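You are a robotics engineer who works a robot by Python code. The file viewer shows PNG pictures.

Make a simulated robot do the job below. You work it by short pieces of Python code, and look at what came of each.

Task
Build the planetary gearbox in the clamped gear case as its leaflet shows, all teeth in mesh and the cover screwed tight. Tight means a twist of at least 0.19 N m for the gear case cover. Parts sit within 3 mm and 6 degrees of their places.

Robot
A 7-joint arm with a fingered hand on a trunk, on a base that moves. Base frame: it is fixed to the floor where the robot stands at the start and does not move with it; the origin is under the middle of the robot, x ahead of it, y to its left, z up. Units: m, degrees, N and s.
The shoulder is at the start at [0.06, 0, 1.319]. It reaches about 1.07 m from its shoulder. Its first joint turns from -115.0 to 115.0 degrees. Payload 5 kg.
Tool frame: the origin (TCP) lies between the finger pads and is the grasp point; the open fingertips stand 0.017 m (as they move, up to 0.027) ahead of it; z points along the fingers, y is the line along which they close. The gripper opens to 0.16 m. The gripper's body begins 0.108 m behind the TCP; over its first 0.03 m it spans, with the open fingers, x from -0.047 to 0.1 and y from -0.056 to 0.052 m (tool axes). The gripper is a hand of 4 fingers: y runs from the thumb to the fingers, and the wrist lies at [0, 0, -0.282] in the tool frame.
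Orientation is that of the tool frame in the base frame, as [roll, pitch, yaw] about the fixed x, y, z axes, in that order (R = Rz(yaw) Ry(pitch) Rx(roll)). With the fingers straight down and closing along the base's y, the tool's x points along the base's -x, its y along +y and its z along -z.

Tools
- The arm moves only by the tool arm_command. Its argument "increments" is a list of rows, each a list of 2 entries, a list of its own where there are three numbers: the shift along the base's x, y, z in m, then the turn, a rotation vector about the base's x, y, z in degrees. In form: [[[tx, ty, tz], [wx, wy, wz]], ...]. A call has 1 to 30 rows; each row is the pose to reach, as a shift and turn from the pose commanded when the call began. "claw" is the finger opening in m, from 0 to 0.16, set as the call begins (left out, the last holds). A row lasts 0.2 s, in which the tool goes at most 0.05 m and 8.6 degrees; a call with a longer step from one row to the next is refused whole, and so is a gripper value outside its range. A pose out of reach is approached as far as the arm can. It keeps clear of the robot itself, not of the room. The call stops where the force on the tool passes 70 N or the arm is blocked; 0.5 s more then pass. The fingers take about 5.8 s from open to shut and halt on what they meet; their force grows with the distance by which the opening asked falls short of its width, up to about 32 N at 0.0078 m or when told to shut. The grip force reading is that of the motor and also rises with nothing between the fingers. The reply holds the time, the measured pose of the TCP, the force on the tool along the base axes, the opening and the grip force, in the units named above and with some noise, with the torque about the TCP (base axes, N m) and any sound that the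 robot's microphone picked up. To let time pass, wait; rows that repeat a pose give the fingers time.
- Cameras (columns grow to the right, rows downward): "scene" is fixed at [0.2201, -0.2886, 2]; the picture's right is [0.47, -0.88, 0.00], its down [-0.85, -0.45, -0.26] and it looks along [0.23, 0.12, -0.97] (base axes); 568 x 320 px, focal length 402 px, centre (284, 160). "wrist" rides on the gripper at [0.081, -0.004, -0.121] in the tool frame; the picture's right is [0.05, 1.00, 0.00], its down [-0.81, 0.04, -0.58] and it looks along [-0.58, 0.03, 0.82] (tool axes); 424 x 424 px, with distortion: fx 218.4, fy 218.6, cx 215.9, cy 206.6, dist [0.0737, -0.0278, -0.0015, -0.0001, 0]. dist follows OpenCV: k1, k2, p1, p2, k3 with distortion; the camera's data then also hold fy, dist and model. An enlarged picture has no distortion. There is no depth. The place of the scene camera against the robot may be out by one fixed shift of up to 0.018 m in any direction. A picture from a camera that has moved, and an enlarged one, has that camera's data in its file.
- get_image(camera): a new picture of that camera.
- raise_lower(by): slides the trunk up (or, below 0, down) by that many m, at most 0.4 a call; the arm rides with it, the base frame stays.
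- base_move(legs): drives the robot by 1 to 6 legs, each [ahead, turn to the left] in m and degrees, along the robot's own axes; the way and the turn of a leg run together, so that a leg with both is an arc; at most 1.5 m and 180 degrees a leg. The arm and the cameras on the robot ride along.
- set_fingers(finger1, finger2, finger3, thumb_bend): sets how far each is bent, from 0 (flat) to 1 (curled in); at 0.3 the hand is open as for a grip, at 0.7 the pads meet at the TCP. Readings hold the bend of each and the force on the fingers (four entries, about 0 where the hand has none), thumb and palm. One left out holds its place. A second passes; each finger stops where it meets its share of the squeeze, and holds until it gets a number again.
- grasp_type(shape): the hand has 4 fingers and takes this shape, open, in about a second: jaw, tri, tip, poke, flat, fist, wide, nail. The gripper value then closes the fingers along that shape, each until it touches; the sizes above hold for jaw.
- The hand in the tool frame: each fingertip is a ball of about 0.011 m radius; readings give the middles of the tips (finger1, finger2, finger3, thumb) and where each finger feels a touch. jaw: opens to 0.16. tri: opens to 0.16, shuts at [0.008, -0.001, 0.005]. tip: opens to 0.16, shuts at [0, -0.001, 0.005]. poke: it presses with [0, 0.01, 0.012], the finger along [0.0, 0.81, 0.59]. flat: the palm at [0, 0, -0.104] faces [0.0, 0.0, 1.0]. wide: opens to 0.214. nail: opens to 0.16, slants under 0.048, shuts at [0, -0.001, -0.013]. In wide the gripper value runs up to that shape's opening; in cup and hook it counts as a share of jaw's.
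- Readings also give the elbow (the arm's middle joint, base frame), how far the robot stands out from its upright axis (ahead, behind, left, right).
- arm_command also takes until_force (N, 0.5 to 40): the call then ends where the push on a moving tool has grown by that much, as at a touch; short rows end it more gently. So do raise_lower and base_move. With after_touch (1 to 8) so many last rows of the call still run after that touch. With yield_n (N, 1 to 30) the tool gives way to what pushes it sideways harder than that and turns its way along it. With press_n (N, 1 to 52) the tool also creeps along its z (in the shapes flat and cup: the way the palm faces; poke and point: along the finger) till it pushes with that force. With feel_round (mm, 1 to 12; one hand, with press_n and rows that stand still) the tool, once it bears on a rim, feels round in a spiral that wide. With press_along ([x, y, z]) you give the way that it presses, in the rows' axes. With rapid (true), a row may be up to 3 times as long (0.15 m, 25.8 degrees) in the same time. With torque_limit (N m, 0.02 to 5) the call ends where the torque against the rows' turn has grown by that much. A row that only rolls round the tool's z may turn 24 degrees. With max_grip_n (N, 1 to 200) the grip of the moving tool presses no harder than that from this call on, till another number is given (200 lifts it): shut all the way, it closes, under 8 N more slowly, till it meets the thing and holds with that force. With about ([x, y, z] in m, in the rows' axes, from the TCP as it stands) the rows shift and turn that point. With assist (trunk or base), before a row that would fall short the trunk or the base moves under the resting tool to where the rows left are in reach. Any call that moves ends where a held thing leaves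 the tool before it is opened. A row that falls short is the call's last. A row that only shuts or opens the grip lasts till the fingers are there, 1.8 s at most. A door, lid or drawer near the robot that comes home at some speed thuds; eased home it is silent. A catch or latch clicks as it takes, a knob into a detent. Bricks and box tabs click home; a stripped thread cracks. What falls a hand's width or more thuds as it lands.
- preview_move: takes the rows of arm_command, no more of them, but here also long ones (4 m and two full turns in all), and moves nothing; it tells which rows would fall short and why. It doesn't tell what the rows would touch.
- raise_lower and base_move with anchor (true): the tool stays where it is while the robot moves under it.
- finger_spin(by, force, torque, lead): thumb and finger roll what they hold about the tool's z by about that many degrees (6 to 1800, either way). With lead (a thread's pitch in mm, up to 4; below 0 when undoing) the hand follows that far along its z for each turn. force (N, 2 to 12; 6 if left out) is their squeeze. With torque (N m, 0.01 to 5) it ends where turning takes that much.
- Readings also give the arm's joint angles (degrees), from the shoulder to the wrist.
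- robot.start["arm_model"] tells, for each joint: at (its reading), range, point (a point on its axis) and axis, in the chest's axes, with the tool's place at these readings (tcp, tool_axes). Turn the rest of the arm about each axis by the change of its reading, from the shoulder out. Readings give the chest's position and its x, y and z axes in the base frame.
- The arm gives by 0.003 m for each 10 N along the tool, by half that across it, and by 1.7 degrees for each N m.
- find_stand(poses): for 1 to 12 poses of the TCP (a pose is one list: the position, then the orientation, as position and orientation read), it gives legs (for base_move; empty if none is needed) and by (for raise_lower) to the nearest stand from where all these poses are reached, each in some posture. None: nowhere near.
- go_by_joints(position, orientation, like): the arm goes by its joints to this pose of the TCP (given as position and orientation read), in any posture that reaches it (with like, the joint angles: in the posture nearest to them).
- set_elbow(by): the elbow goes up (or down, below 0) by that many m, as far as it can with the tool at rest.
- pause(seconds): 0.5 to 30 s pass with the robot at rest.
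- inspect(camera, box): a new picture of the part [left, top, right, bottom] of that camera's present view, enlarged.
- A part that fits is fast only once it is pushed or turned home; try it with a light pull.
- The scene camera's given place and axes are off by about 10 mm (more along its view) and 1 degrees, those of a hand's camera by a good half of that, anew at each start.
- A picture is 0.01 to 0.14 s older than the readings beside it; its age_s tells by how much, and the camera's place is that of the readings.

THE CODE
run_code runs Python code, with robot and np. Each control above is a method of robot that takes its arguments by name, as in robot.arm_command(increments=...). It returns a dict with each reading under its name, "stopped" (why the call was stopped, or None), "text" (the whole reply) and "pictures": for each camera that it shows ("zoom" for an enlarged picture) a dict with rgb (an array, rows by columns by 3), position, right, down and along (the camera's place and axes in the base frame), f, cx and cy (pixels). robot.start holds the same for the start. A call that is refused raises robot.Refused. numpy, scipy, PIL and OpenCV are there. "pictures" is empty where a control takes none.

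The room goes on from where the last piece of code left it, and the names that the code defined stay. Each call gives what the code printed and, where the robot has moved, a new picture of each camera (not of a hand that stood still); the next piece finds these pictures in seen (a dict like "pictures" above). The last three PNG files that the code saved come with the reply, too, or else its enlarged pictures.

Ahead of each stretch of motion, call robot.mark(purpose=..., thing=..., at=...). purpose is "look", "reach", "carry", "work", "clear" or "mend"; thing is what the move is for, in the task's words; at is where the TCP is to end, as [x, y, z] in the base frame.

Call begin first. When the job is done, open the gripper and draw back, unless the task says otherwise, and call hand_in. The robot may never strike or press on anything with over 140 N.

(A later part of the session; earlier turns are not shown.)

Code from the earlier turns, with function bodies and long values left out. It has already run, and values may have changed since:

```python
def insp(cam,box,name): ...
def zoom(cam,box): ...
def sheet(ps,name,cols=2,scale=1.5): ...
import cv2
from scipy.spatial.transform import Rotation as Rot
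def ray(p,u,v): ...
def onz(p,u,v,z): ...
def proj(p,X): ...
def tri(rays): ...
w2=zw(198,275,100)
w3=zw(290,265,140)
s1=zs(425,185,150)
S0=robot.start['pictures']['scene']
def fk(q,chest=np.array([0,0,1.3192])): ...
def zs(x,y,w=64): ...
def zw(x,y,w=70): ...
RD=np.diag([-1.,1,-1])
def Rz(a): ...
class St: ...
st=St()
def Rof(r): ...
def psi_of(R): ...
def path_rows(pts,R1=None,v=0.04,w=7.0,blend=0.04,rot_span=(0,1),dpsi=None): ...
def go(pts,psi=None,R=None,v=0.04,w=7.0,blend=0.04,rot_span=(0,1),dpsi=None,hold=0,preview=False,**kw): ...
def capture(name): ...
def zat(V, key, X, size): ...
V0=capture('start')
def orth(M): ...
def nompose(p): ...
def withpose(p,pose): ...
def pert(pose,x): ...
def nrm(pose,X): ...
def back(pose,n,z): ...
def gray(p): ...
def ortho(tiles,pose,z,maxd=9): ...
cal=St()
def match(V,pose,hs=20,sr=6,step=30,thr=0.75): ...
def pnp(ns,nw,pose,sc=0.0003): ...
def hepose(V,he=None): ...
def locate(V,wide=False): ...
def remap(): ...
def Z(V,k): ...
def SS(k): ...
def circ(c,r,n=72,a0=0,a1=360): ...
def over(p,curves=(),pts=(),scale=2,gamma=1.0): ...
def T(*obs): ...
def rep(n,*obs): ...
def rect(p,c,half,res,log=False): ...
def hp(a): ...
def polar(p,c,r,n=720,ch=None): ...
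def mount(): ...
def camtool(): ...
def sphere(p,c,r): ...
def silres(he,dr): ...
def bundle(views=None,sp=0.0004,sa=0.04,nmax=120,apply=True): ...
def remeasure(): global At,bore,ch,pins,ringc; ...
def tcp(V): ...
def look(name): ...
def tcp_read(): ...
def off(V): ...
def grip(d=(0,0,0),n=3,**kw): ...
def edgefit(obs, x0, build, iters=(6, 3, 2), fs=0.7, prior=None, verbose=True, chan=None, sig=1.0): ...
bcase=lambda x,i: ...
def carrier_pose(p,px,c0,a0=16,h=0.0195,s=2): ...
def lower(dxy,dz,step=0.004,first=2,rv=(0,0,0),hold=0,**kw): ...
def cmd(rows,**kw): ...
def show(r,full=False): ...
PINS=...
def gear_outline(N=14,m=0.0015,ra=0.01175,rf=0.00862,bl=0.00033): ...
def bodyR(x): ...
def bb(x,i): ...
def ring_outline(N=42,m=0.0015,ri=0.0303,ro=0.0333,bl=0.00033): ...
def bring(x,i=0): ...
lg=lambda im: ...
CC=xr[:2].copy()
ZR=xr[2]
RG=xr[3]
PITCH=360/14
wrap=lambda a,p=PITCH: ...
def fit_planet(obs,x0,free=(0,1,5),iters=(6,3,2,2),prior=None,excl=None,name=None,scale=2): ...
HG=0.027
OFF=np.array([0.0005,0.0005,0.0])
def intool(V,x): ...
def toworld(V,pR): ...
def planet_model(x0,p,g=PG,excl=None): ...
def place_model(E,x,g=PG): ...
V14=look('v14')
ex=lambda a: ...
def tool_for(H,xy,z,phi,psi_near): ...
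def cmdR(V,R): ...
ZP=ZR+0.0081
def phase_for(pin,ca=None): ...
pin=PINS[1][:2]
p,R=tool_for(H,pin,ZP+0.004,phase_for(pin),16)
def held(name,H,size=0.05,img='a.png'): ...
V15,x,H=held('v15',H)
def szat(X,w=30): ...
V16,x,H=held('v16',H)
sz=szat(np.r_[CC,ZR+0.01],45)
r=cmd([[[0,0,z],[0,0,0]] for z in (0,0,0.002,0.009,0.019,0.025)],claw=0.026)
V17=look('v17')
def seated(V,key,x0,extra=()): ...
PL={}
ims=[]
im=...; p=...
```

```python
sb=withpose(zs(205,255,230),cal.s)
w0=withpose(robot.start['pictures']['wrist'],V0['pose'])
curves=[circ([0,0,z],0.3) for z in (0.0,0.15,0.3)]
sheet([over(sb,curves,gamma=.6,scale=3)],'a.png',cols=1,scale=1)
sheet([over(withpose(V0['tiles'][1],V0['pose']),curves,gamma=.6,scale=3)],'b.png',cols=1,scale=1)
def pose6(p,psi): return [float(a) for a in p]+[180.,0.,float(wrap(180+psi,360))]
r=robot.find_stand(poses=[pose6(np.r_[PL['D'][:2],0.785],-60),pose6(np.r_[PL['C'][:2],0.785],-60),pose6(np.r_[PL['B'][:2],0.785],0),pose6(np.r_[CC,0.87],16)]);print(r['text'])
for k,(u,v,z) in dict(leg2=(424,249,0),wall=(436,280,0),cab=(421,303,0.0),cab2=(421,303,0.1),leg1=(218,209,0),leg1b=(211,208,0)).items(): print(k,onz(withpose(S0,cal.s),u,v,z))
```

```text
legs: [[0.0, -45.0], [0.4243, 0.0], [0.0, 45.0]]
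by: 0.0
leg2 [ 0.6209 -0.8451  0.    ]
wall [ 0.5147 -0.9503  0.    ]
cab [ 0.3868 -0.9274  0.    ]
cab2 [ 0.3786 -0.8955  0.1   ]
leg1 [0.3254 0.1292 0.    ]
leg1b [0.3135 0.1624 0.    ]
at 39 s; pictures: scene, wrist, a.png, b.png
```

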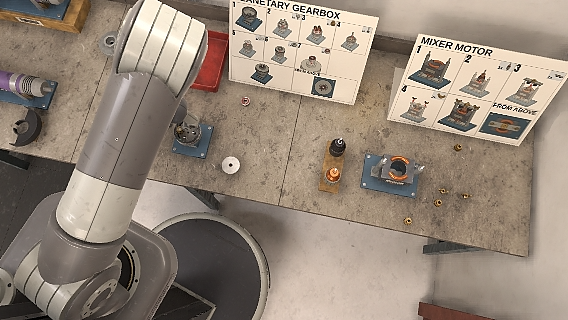

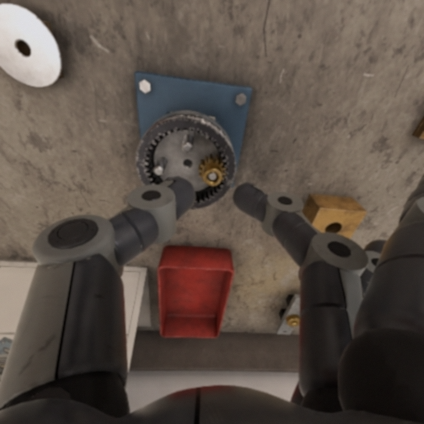

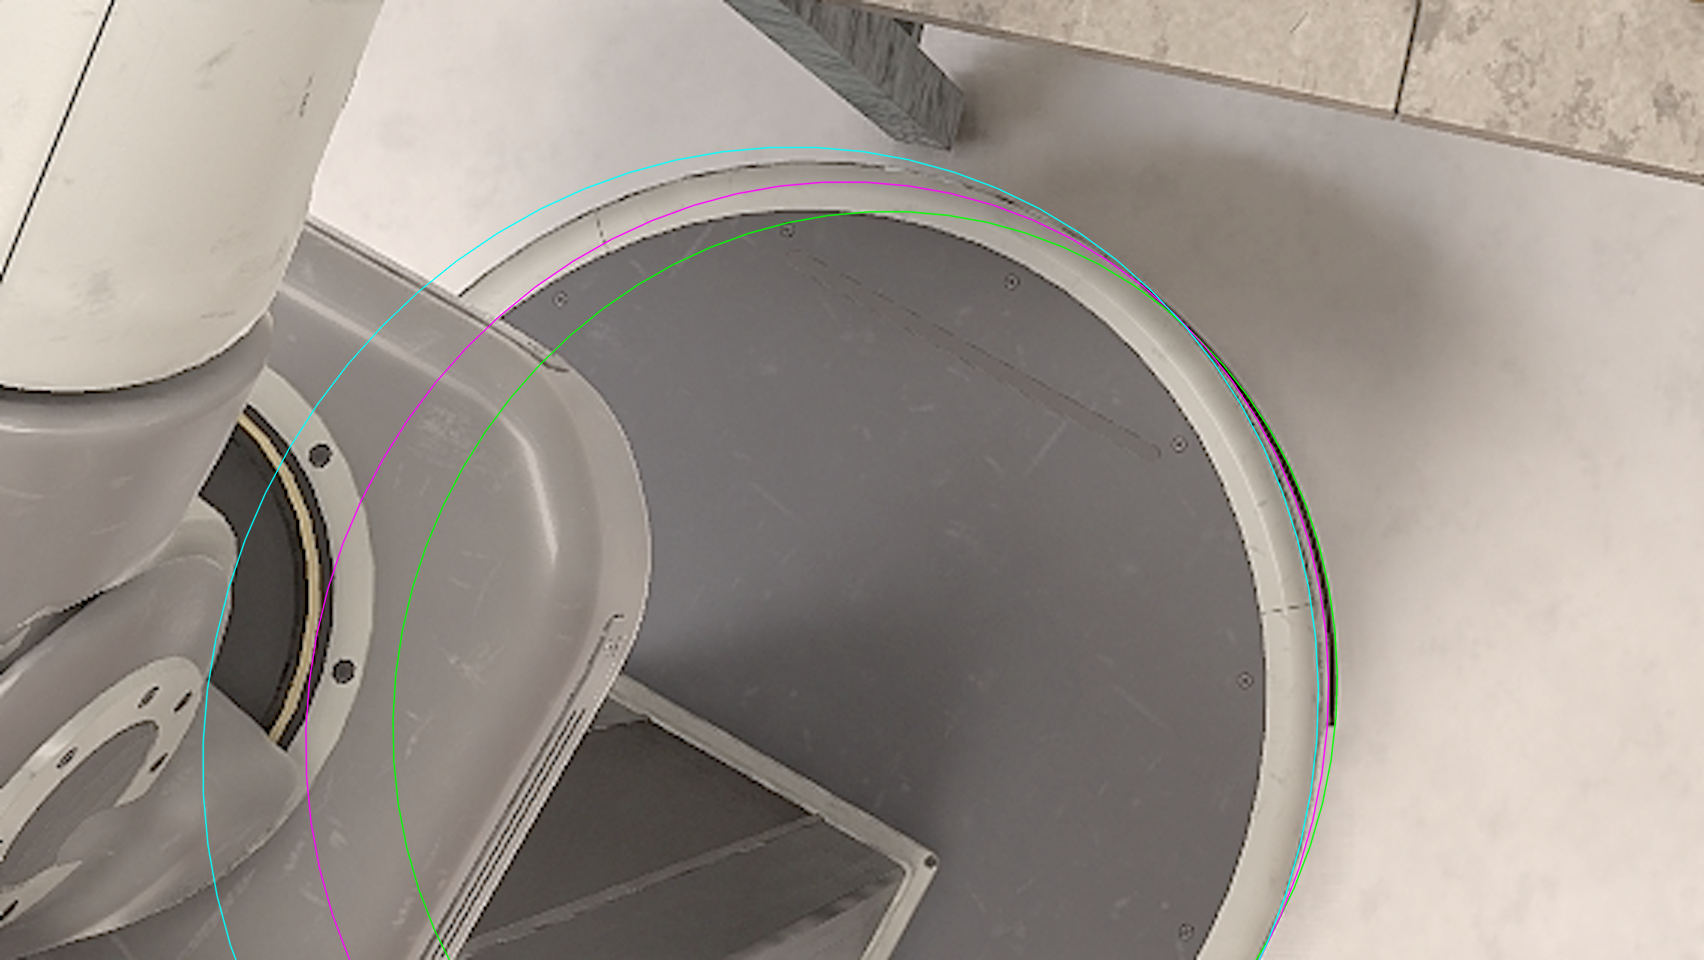

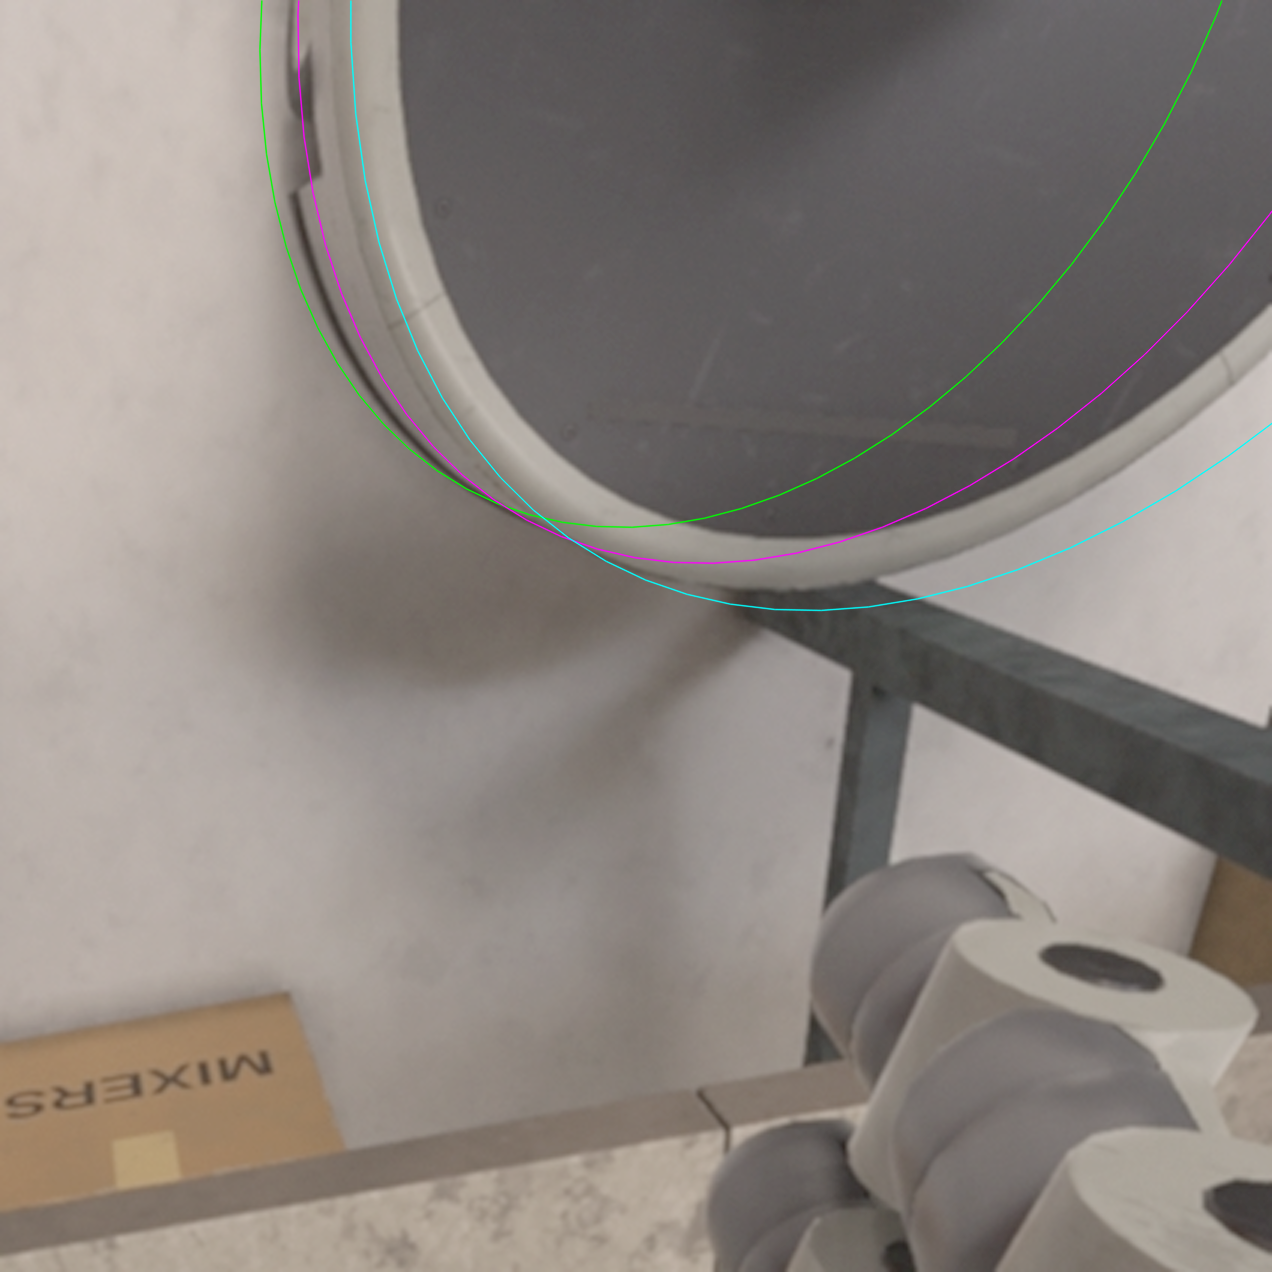

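```python
def test_stand(bx,by,hd,seq):
    rows=[]
    for p,psi in seq:
        q=Rz(-hd)@(np.array(p)-[bx,by,0]);R=Rz(psi-hd)@RD
        rows.append([[float(a) for a in q-st.p],[float(a) for a in Rot.from_matrix(R@st.R.T).as_rotvec(degrees=True)]])
    r=robot.preview_move(increments=rows);print(bx,by,hd,r['text'])
B_,C_,D_=[PL[k][:2] for k in 'BCD']
seq=[(np.r_[B_,0.97],-30),(np.r_[B_,0.785],-30),(np.r_[B_,0.99],-30),([0.56,-0.3,0.99],-10),([0.48,0,0.95],10),(np.r_[CC,0.92],16),(np.r_[CC-[0.02,0],0.86],16)]
seq2=[(np.r_[D_,0.99],-60),(np.r_[D_,0.785],-60),(np.r_[D_,0.99],-60),([0.6,-0.2,0.99],-10),(np.r_[CC,0.92],16),(np.r_[CC-[0.02,0],0.86],16)]
for hd in(-65,-45,-30):
    test_stand(0.139,-0.299,hd,seq);test_stand(0.139,-0.299,hd,seq2)
S0c=withpose(S0,cal.s)
w3c=withpose(w3,V0['pose']);w2c=withpose(w2,V0['pose']);s1c=withpose(s1,cal.s)
rep('rotor1',(w3c,376,1474-848,2),(S0c,1007,508,3));rep('rotor2',(w3c,389,1626-848,2),(S0c,1022,417,3))
rep('stud',(w2c,1442-848,830,2),(s1c,406,186,3));print(onz(s1c,836/3,272/3,0.92))
rep('stator',(w2c,1052-848,562,2),(s1c,708,461,3));rep('stator',(w2c,1130-848,706,2),(s1c,740,195,3))
for u,v in[(387,119),(519,146),(229,80),(354,105)]: print('leaflet foot',onz(S0c,u,v,cal.z))
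for z in (0.9,0.95,1.0): print('leaflet top',onz(S0c,418,34,z),onz(S0c,379,17.5,z))
print('nuts',onz(s1c,1057/3,546/3,cal.z+.008),onz(s1c,1318/3,599/3,cal.z+.008),'plate',onz(s1c,793/3,243/3,cal.z+.01),onz(s1c,745/3,627/3,cal.z+.01))
```

```text
0.139 -0.299 -65 every row is in reach
fingertips at the last pose, as now bent (base frame): [[-0.413, 0.434, 0.873], [-0.308, 0.448, 0.853], [-0.401, 0.493, 0.87], [-0.261, 0.44, 0.856]]
0.139 -0.299 -65 every row is in reach
fingertips at the last pose, as now bent (base frame): [[-0.413, 0.434, 0.873], [-0.308, 0.448, 0.853], [-0.401, 0.493, 0.87], [-0.261, 0.44, 0.856]]
0.139 -0.299 -45 every row is in reach
fingertips at the last pose, as now bent (base frame): [[-0.239, 0.549, 0.873], [-0.136, 0.526, 0.853], [-0.208, 0.6, 0.87], [-0.094, 0.503, 0.856]]
0.139 -0.299 -45 every row is in reach
fingertips at the last pose, as now bent (base frame): [[-0.239, 0.549, 0.873], [-0.136, 0.526, 0.853], [-0.208, 0.6, 0.87], [-0.094, 0.503, 0.856]]
0.139 -0.299 -30 every row is in reach
fingertips at the last pose, as now bent (base frame): [[-0.089, 0.592, 0.873], [0.005, 0.544, 0.853], [-0.045, 0.633, 0.87], [0.039, 0.51, 0.856]]
0.139 -0.299 -30 every row is in reach
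fingertips at the last pose, as now bent (base frame): [[-0.089, 0.592, 0.873], [0.005, 0.544, 0.853], [-0.045, 0.633, 0.87], [0.039, 0.51, 0.856]]
rotor1 [ 0.5224 -0.2967  0.9142] h 156.41 [0.19 0.19]
rotor2 [ 0.6073 -0.2717  0.9151] h 157.25 [0.95 0.95]
stud [ 0.6108 -0.4049  0.9188] h 160.95 [0.06 0.06]
[ 0.6388 -0.5046  0.92  ]
stator [ 0.6031 -0.5072  0.8569] h 99.10 [0.34 0.34]
stator [ 0.671  -0.4881  0.8566] h 98.78 [0.47 0.47]
leaflet foot [ 0.7947 -0.3703  0.7578]
leaflet foot [ 0.9063 -0.7783  0.7578]
leaflet foot [0.6763 0.1515 0.7578]
leaflet foot [ 0.7891 -0.255   0.7578]
leaflet top [ 1.0245 -0.3329  0.9   ] [ 1.0219 -0.2043  0.9   ]
leaflet top [ 0.9874 -0.3312  0.95  ] [ 0.9849 -0.2085  0.95  ]
leaflet top [ 0.9503 -0.3295  1.    ] [ 0.948  -0.2128  1.    ]
nuts [ 0.6562 -0.6172  0.7658] [ 0.6754 -0.6847  0.7658] plate [ 0.7004 -0.521   0.7678] [ 0.5959 -0.5509  0.7678]
at 39 s; pictures: scene, wrist
```

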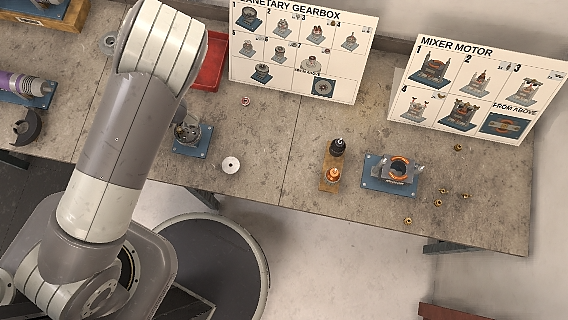

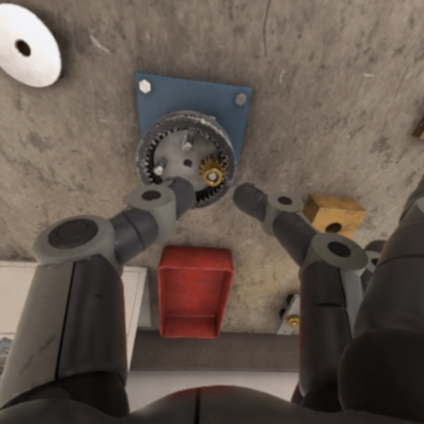

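```python
robot.mark(purpose='reach',thing='planet gear',at=[float(B_[0]),float(B_[1]),float(cal.z+HG)])
r=go([st.p[0]+0.005,st.p[1]-0.02,0.975],psi=40,v=0.03)
r=robot.base_move(legs=[[0,-85]]);st.last=r;print(r['text'])
```

```text
{'stopped': None, 't': 40.0, 'position': [0.44, 0.1487, 0.974], 'orientation': [-179.6, -0.3, -140.1], 'ft_force': [0.6, -0.3, -0.5], 'moment': [0.01, 0.01, 0.04], 'grip_width': 0.0245, 'finger_force': 0.1, 'finger forces': [0.1, 0.1, 0.1, 0.0, 0.0, 0.0], 'fingertips': [[0.0304, 0.1234, -0.0145], [-0.0004, 0.0224, 0.0061], [-0.0299, 0.1253, -0.015], [-0.0002, -0.025, 0.0035]], 'joint angles': [17.2, 44.5, 43.4, 127.7, -72.7, 38.8, -64.8], "joints allow a turn about the tool's z of": [360.0, -110.0]}
t: 47.2
position: [0.3397, -0.3184, 0.9743]
orientation: [-179.6, -0.4, 157.9]
ft_force: [0.7, 0.0, -0.2]
moment: [-0.01, -0.01, -0.01]
grip_width: 0.0246
finger_force: 0.1
shape: tip
bend: [0.02, 0.64, 0.01, 0.64]
finger forces: [0.0, 0.0, 0.1, 0.0, 0.0, 0.0]
fingertips: [[0.0304, 0.1234, -0.0145], [-0.0004, 0.0224, 0.0061], [-0.0299, 0.1253, -0.015], [-0.0002, -0.025, 0.0035]]
joint angles: [17.1, 44.6, 43.4, 127.7, -72.6, 38.9, -64.8]
elbow: [0.1122, -0.3344, 1.5734]
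trunk travel left (down, up): [-0.929, 0.061]
robot x, y, heading: [-0.0034, 0.0038, -61.8]
stands out: [0.505, 0.302, 0.345, 0.345]
chest position: [0.0003, -0.0003, 1.3201]
chest axes: [[0.4717, -0.8818, -0.0001], [0.8818, 0.4717, -0.0001], [0.0001, 0.0, 1.0]]
stops so far: 1
stopped in leg 1: the robot was blocked (the scanner: something stands in the base's way); the commanded pose is now the measured one
at 47 s; pictures: scene, wrist
```

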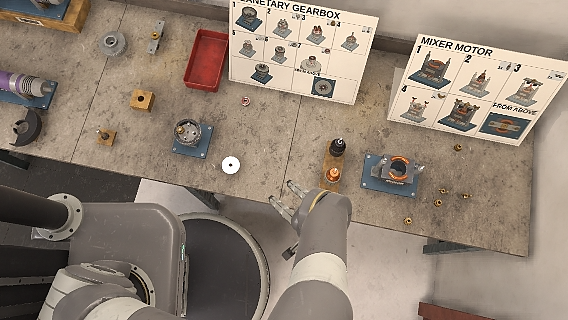

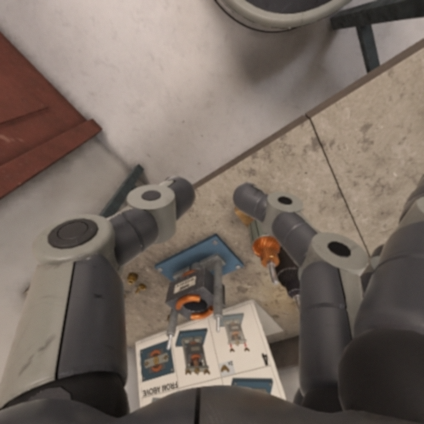

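```python
robot.mark(purpose='mend',thing='base, clear of the bench leg',at=[0.28,-0.21,0.974])
r=robot.base_move(legs=[[-0.12,0]]);st.last=r;print(r['stopped'],r['robot x, y, heading'],r['t'])
if not r['stopped']:
    robot.mark(purpose='reach',thing='planet gear',at=[float(B_[0]),float(B_[1]),float(cal.z+HG)])
    r=robot.base_move(legs=[[0,-23],[0.47,35]]);st.last=r;print(r['text'])
```

```text
None [-0.0613, 0.1069, -61.9] 49.0
t: 53.2
position: [0.5244, -0.5514, 0.975]
orientation: [-179.6, -0.5, 170.9]
ft_force: [0.8, 0.1, -0.5]
moment: [-0.02, 0.01, -0.01]
grip_width: 0.0246
finger_force: 0.1
shape: tip
bend: [0.02, 0.64, 0.01, 0.64]
finger forces: [0.0, 0.0, 0.1, 0.0, 0.0, 0.0]
fingertips: [[0.0304, 0.1234, -0.0145], [-0.0004, 0.0224, 0.0061], [-0.0299, 0.1253, -0.015], [-0.0002, -0.025, 0.0035]]
joint angles: [17.1, 44.6, 43.3, 127.6, -72.6, 38.9, -64.8]
elbow: [0.3064, -0.6178, 1.5771]
trunk travel left (down, up): [-0.929, 0.061]
robot x, y, heading: [0.1242, -0.3151, -48.9]
stands out: [0.506, 0.302, 0.345, 0.345]
chest position: [0.1226, -0.3172, 1.3208]
chest axes: [[0.6566, -0.7543, -0.0005], [0.7543, 0.6566, -0.0002], [0.0005, -0.0002, 1.0]]
stops so far: 1
at 53 s; pictures: scene, wrist
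```

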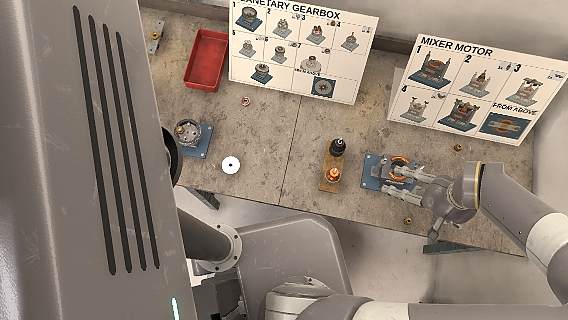

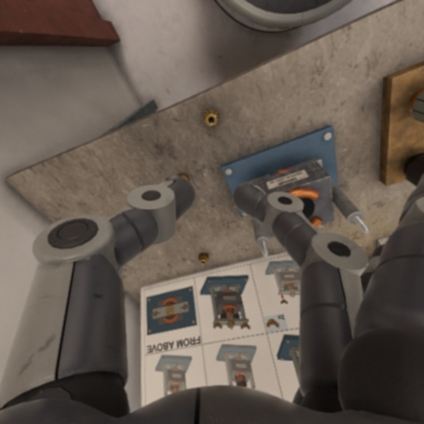

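```python
st.p=np.array(r['position']);st.R=Rz(psi_of(Rof(r)))@RD
V18=look('v18')
st.p=V18['tcp']+[0.0008,0,0.0003];st.R=Rz(psi_of(V18['R'])+0.05)@RD
for k in 'BD':
    zat(V18,k,PL[k][:3]+[0,0,0.01],0.05);PL[k]=fit_planet([Z(V18,k),SS(k)],PL[k]);print(k,PL[k])
OFF=np.array([0.0005,0.0,0.0])
tgt=np.r_[PL['B'][:2],cal.z+HG]
rows=[[list(tgt-st.p),[0,0,23]],[[0.02,0.25,0],[0,0,23]],[list(np.r_[PINS[2][:2],0.92]-st.p),[0,0,25]],[list(np.r_[PINS[0][:2],0.86]-st.p),[0,0,25]]]
print(robot.preview_move(increments=rows)['text'])
r=go([np.r_[tgt[:2]-[0.004,0],0.93],tgt+[0,0,0.016]+OFF],psi=14,v=0.025,blend=0.03,rot_span=(0,0.45),hold=2)
V19=look('v19')
zat(V19,'B',PL['B'][:3]+[0,0,0.012],0.05)
print(fit_planet([Z(V19,'B')],PL['B'],name='a.png'),(tgt-V19['tcp'])*1e3)
```

```text
v18 n 300 353 med mm 0.047 vs reading mm [-1.0687  1.0131 -0.0769] deg [ 0.038  -0.0007  0.128 ]
  tcp [ 0.5239 -0.5512  0.9735] psi -9.22 zaxis tilt deg [-0.4514 -0.342 ] cmd-tcp mm [ 0.4875 -0.2001  1.4566]
B [ 0.5202 -0.5581  0.7578  0.      0.      2.8126]
D [ 0.8069 -0.6071  0.7578  0.      0.      7.9045]
every row is in reach
fingertips at the last pose, as now bent (base frame): [[0.358, 0.253, 0.873], [0.414, 0.164, 0.854], [0.415, 0.271, 0.874], [0.427, 0.118, 0.856]]
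{'stopped': None, 't': 55.7, 'position': [0.5199, -0.558, 0.8007], 'orientation': [-179.7, -0.1, -166.1], 'ft_force': [0.4, 0.6, -0.5], 'mean force': [-0.65, -0.1, -0.54], 'moment': [0.01, -0.02, -0.01], 'grip_width': 0.0246, 'finger_force': 0.1, 'finger forces': [0.0, 0.1, 0.0, 0.0, 0.1, 0.1], 'fingertips': [[0.0299, 0.1227, -0.0139], [-0.0004, 0.0224, 0.0061], [-0.0299, 0.1253, -0.015], [-0.0002, -0.025, 0.0035]], 'joint angles': [6.0, 66.4, 26.7, 117.7, -101.4, 28.6, -60.4], "joints allow a turn about the tool's z of": [270.0, -110.0], 'stops so far': 1}
v19 n 92 108 med mm 0.045 vs reading mm [-0.7749 -0.2894  0.7073] deg [-0.044   0.0074 -0.0447]
  tcp [ 0.5194 -0.5576  0.8016] psi 13.81 zaxis tilt deg [-0.0434 -0.4062] cmd-tcp mm [ 1.3359 -0.4976 -0.781 ]
[ 0.5203 -0.558   0.7578  0.      0.      2.7635] [  0.8359  -0.4976 -16.781 ]
at 56 s; pictures: scene, wrist, a.png
```

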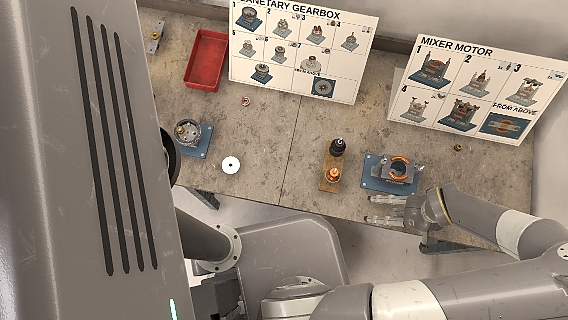

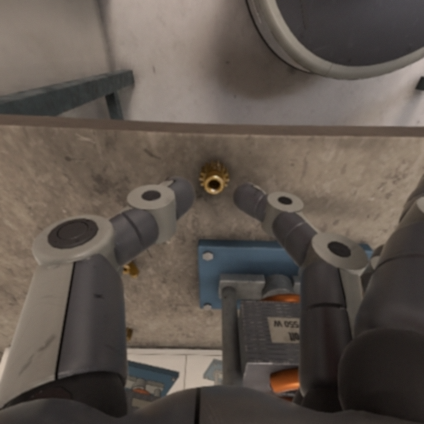

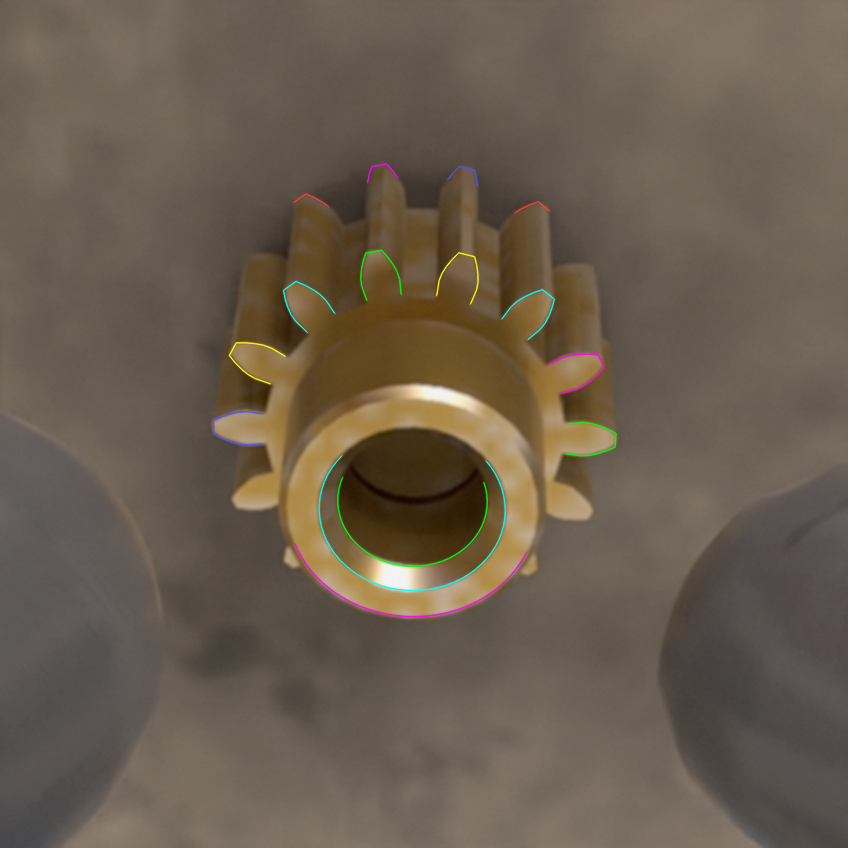

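```python
def pick_planet(k,Vh,tag):
    tgt=np.r_[PL[k][:2],cal.z+HG+0.0003];d=tgt-Vh['tcp']
    r=lower(d[:2]*0.5,d[2]+0.0002,step=0.006,first=1,hold=1)
    V=look(tag+'a');d=tgt-V['tcp'];print('error mm',d*1e3)
    if np.abs(d).max()>0.002: return None
    r=grip(d if np.abs(d).max()>0.0004 else (0,0,0),n=4,claw=0.0,max_grip_n=7)
    V=look(tag+'b');zat(V,'P',PL[k][:3]+[0,0,0.014],0.05)
    x=fit_planet([Z(V,'P')],PL[k],free=range(6),iters=(10,8,5,3,2,2),excl=ex,name='a.png');print(x,PL[k]);H=intool(V,x);print(H[0])
    return V,x,H
V20,x,H=pick_planet('B',V19,'v20')
```

```text
{'stopped': None, 't': 56.7, 'position': [0.5204, -0.5577, 0.7859], 'orientation': [-179.7, -0.1, -166.1], 'ft_force': [0.8, -0.3, 0.8], 'moment': [-0.05, 0.02, 0.01], 'grip_width': 0.0246, 'finger_force': 0.0, 'finger forces': [0.1, 0.0, 0.0, 0.0, 0.1, 0.0], 'fingertips': [[0.0299, 0.1227, -0.0139], [-0.0004, 0.0224, 0.0061], [-0.0299, 0.1253, -0.015], [-0.0002, -0.025, 0.0035]], 'joint angles': [5.2, 68.7, 25.7, 115.9, -103.4, 28.2, -58.5], "joints allow a turn about the tool's z of": [270.0, -200.0], 'stops so far': 1}
v20a n 69 80 med mm 0.043 vs reading mm [-1.5619 -0.155   0.0606] deg [ 0.0362 -0.0359 -0.0046]
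  tcp [ 0.52   -0.5575  0.7844] psi 13.80 zaxis tilt deg [-0.067  -0.4067] cmd-tcp mm [ 1.0908 -0.7718  0.1175]
error mm [ 0.1729 -0.523   0.6985]
{'stopped': None, 't': 58.6, 'position': [0.5218, -0.5575, 0.787], 'orientation': [-179.7, 0.0, -166.1], 'ft_force': [0.6, 0.1, 2.5], 'mean force': [0.41, 0.11, 3.0], 'moment': [0.06, 0.0, -0.02], 'grip_width': 0.0098, 'finger_force': 7.3, 'finger forces': [0.1, 7.9, 0.0, 0.0, 6.5, 0.0], 'fingertips': [[0.0304, 0.1024, 0.0013], [0.0003, 0.0151, 0.0063], [-0.0297, 0.103, 0.0012], [0.0002, -0.0171, 0.0043]], 'touch': [None, [0.0017, 0.0101, 0.0109], None, [0.0012, -0.0074, 0.0074]], 'joint angles': [5.3, 68.5, 25.8, 115.9, -102.8, 28.2, -59.2], "joints allow a turn about the tool's z of": [270.0, -200.0], 'stops so far': 1}
v20b n 70 80 med mm 0.055 vs reading mm [-0.1999 -0.5163 -0.72  ] deg [-0.0183 -0.0162  0.0703]
  tcp [ 0.5211 -0.5582  0.7863] psi 13.81 zaxis tilt deg [-0.0022 -0.348 ] cmd-tcp mm [ 0.1659 -0.6696 -1.1151]
[ 0.5206 -0.5589  0.7582 -2.4867 -1.4339  3.0685] [ 0.5202 -0.5581  0.7578  0.      0.      2.8126]
[ 0.0007 -0.0004  0.0282]
at 59 s; pictures: scene, wrist, a.png
```

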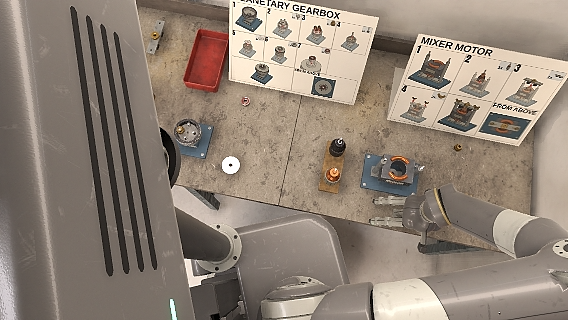

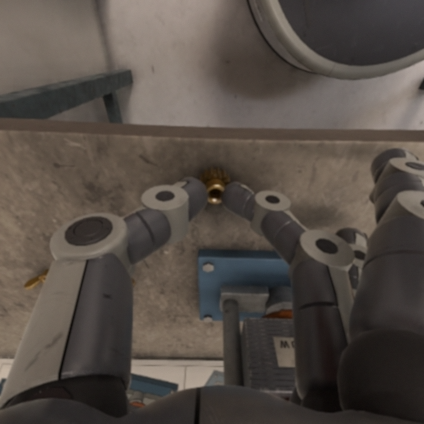

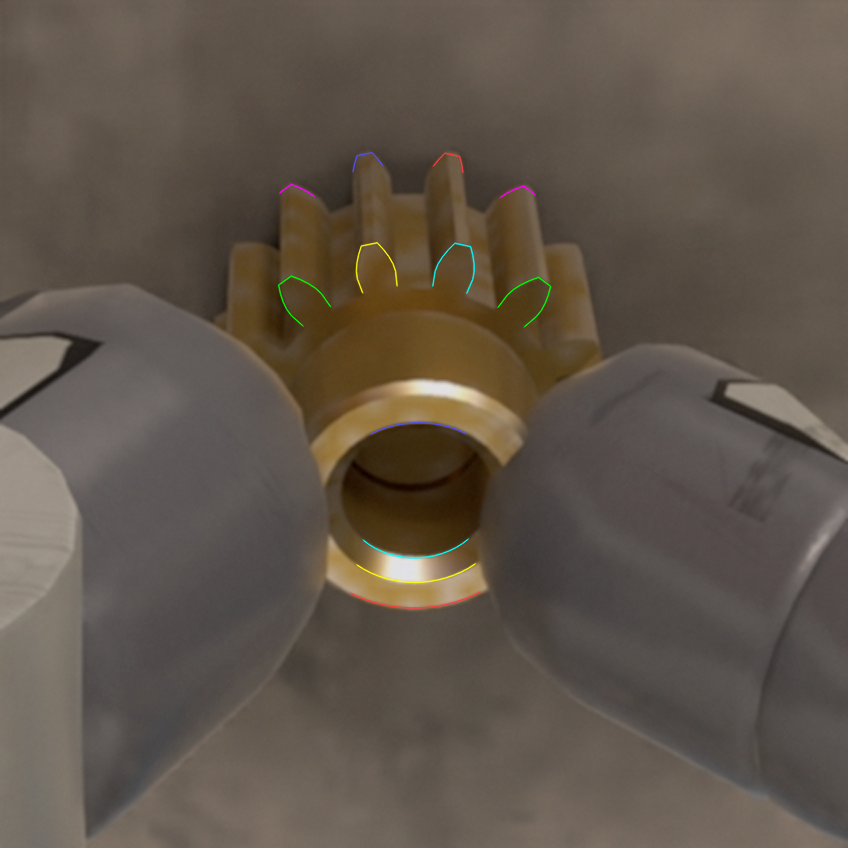

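```python
robot.mark(purpose='carry',thing='planet gear',at=[float(PINS[2][0]),float(PINS[2][1]),float(ZR+0.02)])
r=cmd([[[0,0,z],[0,0,0]] for z in (0.002,0.005,0.009,0.010)]);show(r)
V21,x,H=held('v21',H)
```

```text
{'stopped': None, 't': 59.9, 'position': [0.5211, -0.5577, 0.7964], 'orientation': [-179.6, -0.1, -166.1], 'ft_force': [0.6, -0.8, -0.6], 'moment': [0.01, 0.03, 0.04], 'grip_width': 0.009, 'finger_force': 3.2, 'finger forces': [0.0, 3.0, 0.1, 0.0, 2.9, 0.1], 'fingertips': [[0.0295, 0.1075, -0.002], [-0.0001, 0.0157, 0.0078], [-0.0299, 0.107, -0.0018], [0.0002, -0.0171, 0.0043]], 'touch': [None, [-0.0003, 0.0081, 0.0074], None, [0.0, -0.0069, 0.0071]], 'joint angles': [5.6, 67.1, 26.2, 116.9, -101.6, 28.2, -60.0], "joints allow a turn about the tool's z of": [270.0, -110.0], 'stops so far': 1}
v21 n 83 92 med mm 0.043 vs reading mm [-0.6419 -0.8596  0.1036] deg [ 0.0449 -0.0369  0.0281]
  tcp [ 0.5207 -0.5585  0.7957] psi 13.82 zaxis tilt deg [-0.0192 -0.3944] cmd-tcp mm [ 0.548  -0.3355 -0.4966]
expected [ 0.5202 -0.5592  0.7676 -2.5328 -1.4172  3.0767] 
seen     [ 0.5205 -0.5595  0.7667 -2.7959 -1.9537  2.4921] in tool [ 0.0004 -0.0007  0.029 ]
at 60 s; pictures: scene, wrist, a.png
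```

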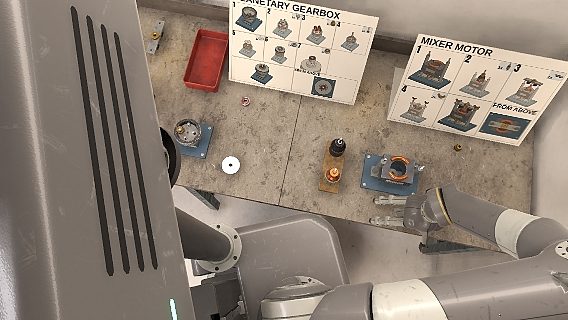

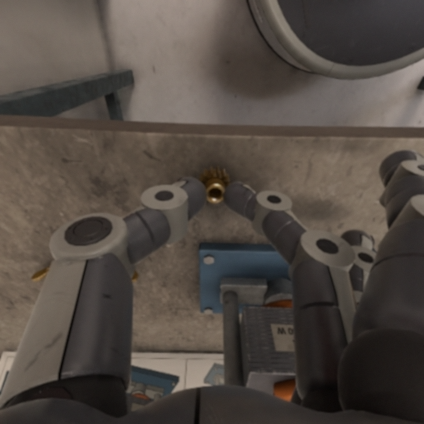

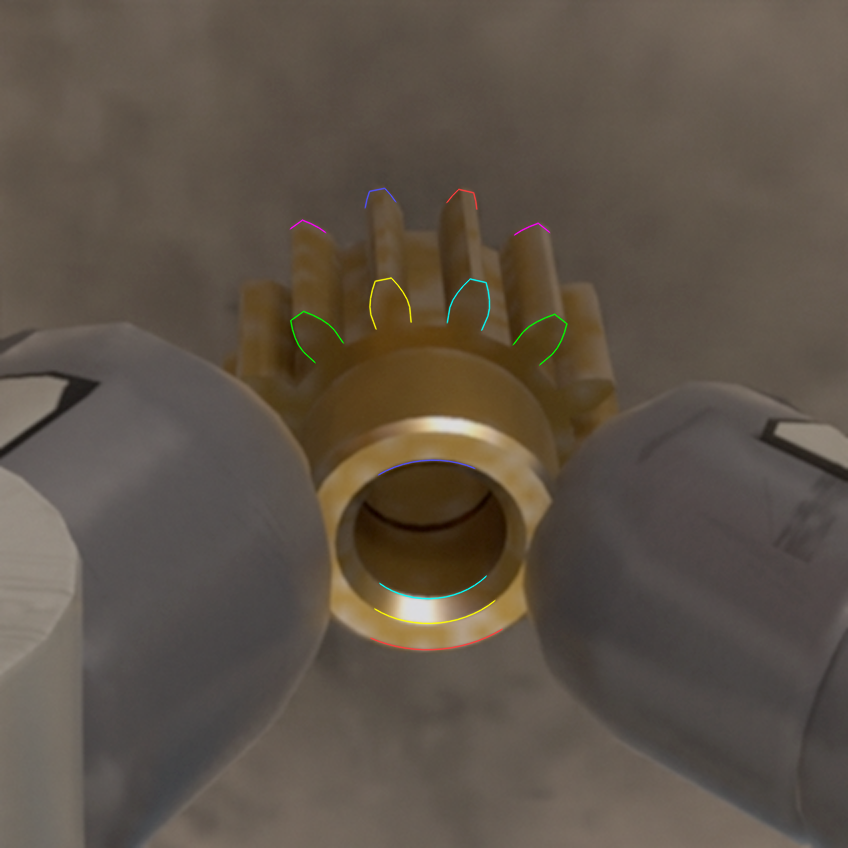

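```python
pin=PINS[2][:2]
p,R=tool_for(H,pin,ZP+0.005,phase_for(pin),16);print(p,psi_of(R),np.degrees(R[:2,2]))
pts=[np.r_[st.p[:2],0.98],[0.535,-0.2,0.98],np.r_[p[:2],0.925],p+[0.0005,0.0005,0]]
go(pts,R=cmdR(V21,R),v=0.04,blend=0.07,rot_span=(0.2,0.9),hold=2,preview=True)
r=go(pts,R=cmdR(V21,R),v=0.04,blend=0.07,rot_span=(0.2,0.9),hold=2)
V22,x,H=held('v22',H)
sheet([over(withpose(zat(V22,'case',np.r_[CC,ZR+0.005],0.09),V22['pose']),[circ(q,0.0023) for q in PINS],gamma=.7,scale=2.5)],'b.png',cols=1,scale=1)
print('to pin mm',(pin-x[:2])*1e3,'phase',wrap(x[5]),phase_for(pin))
```

```text
[0.4626 0.1529 0.8855] 16.482616363487985 [-2.0798  2.3074]
27 every row is in reach
fingertips at the last pose, as now bent (base frame): [[0.404, 0.248, 0.894], [0.458, 0.17, 0.879], [0.461, 0.265, 0.892], [0.467, 0.138, 0.881]]
{'stopped': None, 't': 65.8, 'position': [0.4641, 0.1527, 0.8861], 'orientation': [177.1, -1.5, -163.5], 'ft_force': [0.1, -0.3, -0.1], 'mean force': [0.05, 0.43, -0.35], 'moment': [-0.01, 0.04, -0.03], 'grip_width': 0.0099, 'finger_force': 2.5, 'finger forces': [0.1, 3.5, 0.1, 0.0, 3.7, 0.0], 'fingertips': [[0.0299, 0.1057, -0.0012], [-0.0007, 0.0158, 0.0057], [-0.0302, 0.1063, -0.0015], [0.0002, -0.0171, 0.0043]], 'touch': [None, [0.0005, 0.0074, 0.006], None, [0.0, -0.0076, 0.0077]], 'joint angles': [-74.0, 73.5, 48.5, 89.1, -80.2, 56.2, -23.3], "joints allow a turn about the tool's z of": [220.0, -140.0], 'stops so far': 1}
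v22 n 188 267 med mm 0.057 vs reading mm [-2.2205 -0.1801  0.0013] deg [-0.0229 -0.0205  0.1549]
  tcp [0.4629 0.1534 0.8862] psi 16.57 zaxis tilt deg [-2.3068  2.3944] cmd-tcp mm [ 0.2296  0.0444 -0.6484]
expected [0.4615 0.1538 0.8571 0.0902 0.224  5.2017] 
seen     [ 0.462   0.154   0.8567  0.3172 -0.3823  4.9459] in tool [-0.0001 -0.0007  0.0295]
to pin mm [-0.6902 -0.6364] phase 4.945866508576362 5.117464918894335
at 66 s; pictures: scene, wrist, a.png, b.png
```

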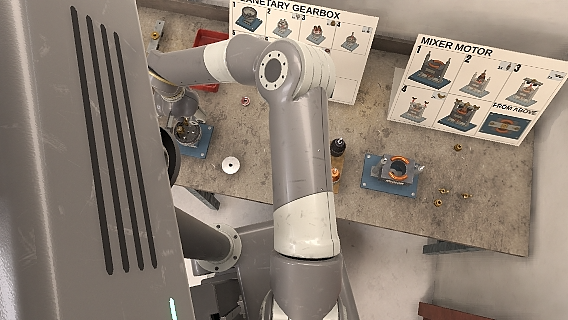

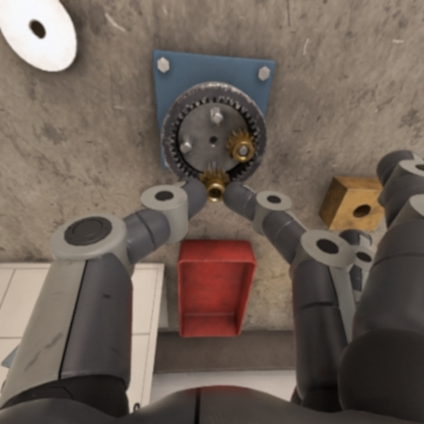

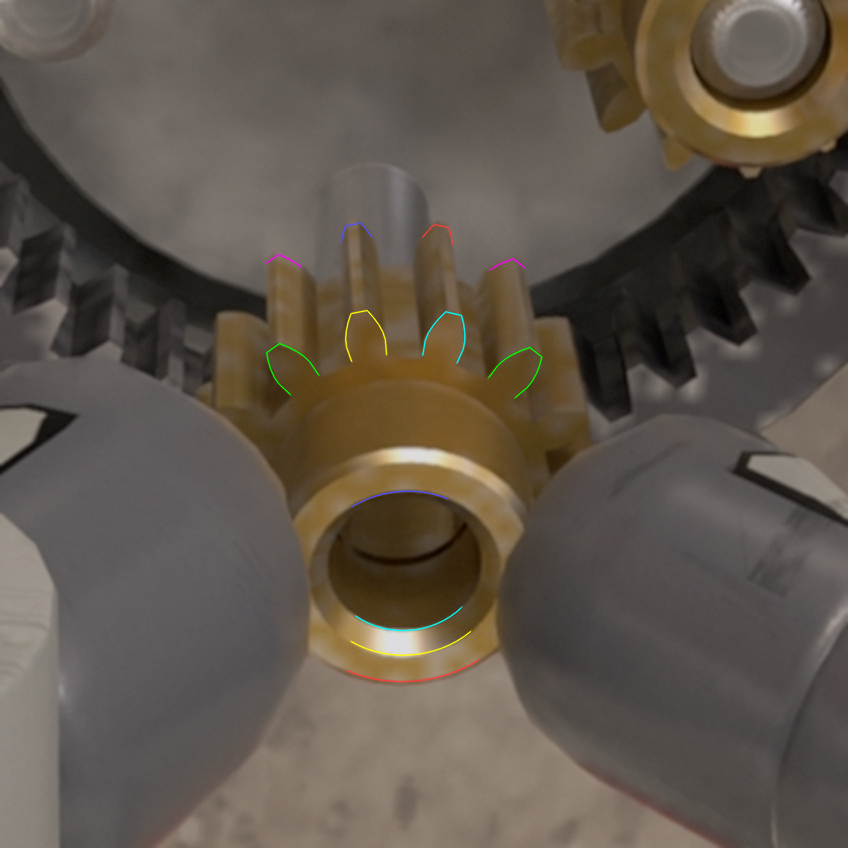

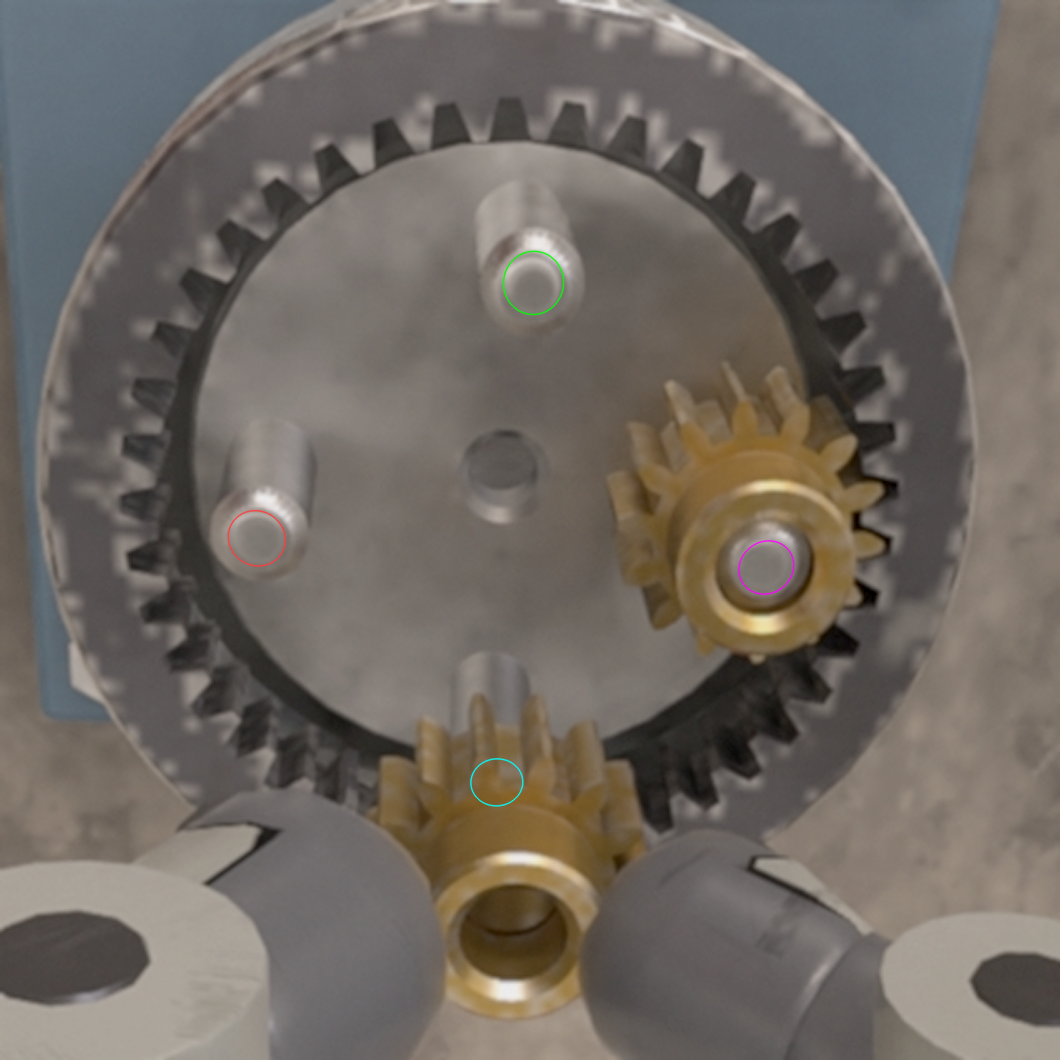

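```python
r=lower([-0.0005,-0.0005],ZR-0.009-x[2],step=0.0022,first=1,until_force=3)
V23,x,H=held('v23',H);print('bottom - ring',(x[2]-ZR)*1e3,wrap(x[5]),phase_for(x))
```

```text
{'stopped': "stopped in row 11: the force on the tool changed by as much as was asked; the commanded pose now lies on the row's line, as far along as the tool got", 't': 68.7, 'position': [0.4627, 0.1538, 0.8663], 'orientation': [177.1, -1.5, -163.5], 'ft_force': [0.1, -0.4, 2.1], 'moment': [-0.03, -0.01, 0.0], 'grip_width': 0.0089, 'finger_force': 4.5, 'finger forces': [0.0, 3.9, 0.1, 0.0, 6.2, 0.0], 'fingertips': [[0.0299, 0.1057, -0.0012], [-0.0005, 0.0156, 0.0073], [-0.0302, 0.1063, -0.0015], [0.0002, -0.0171, 0.0043]], 'touch': [None, [-0.0002, 0.0081, 0.0071], None, [-0.0016, -0.0115, 0.0117]], 'joint angles': [-74.9, 75.4, 47.2, 87.8, -80.8, 54.8, -22.7], "joints allow a turn about the tool's z of": [220.0, -150.0], 'stops so far': 1, 'stopped in row 11': "the force on the tool changed by as much as was asked; the commanded pose now lies on the row's line, as far along as the tool got"}
v23 n 159 199 med mm 0.050 vs reading mm [-0.373   0.3245  0.9387] deg [ 0.0264 -0.0025  0.0443]
  tcp [0.4623 0.1534 0.8658] psi 16.58 zaxis tilt deg [-2.2582  2.337 ] cmd-tcp mm [ 0.2817 -0.446   0.4775]
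expected [ 0.4615  0.1539  0.8364  0.2602 -0.4314  4.9546] 
seen     [ 0.4619  0.1538  0.8354 -0.592   0.152   4.5585] in tool [-0.0005 -0.001   0.0304]
bottom - ring -7.970138140905969 4.558501335170181 3.305169415660224
at 69 s; pictures: scene, wrist, a.png
```

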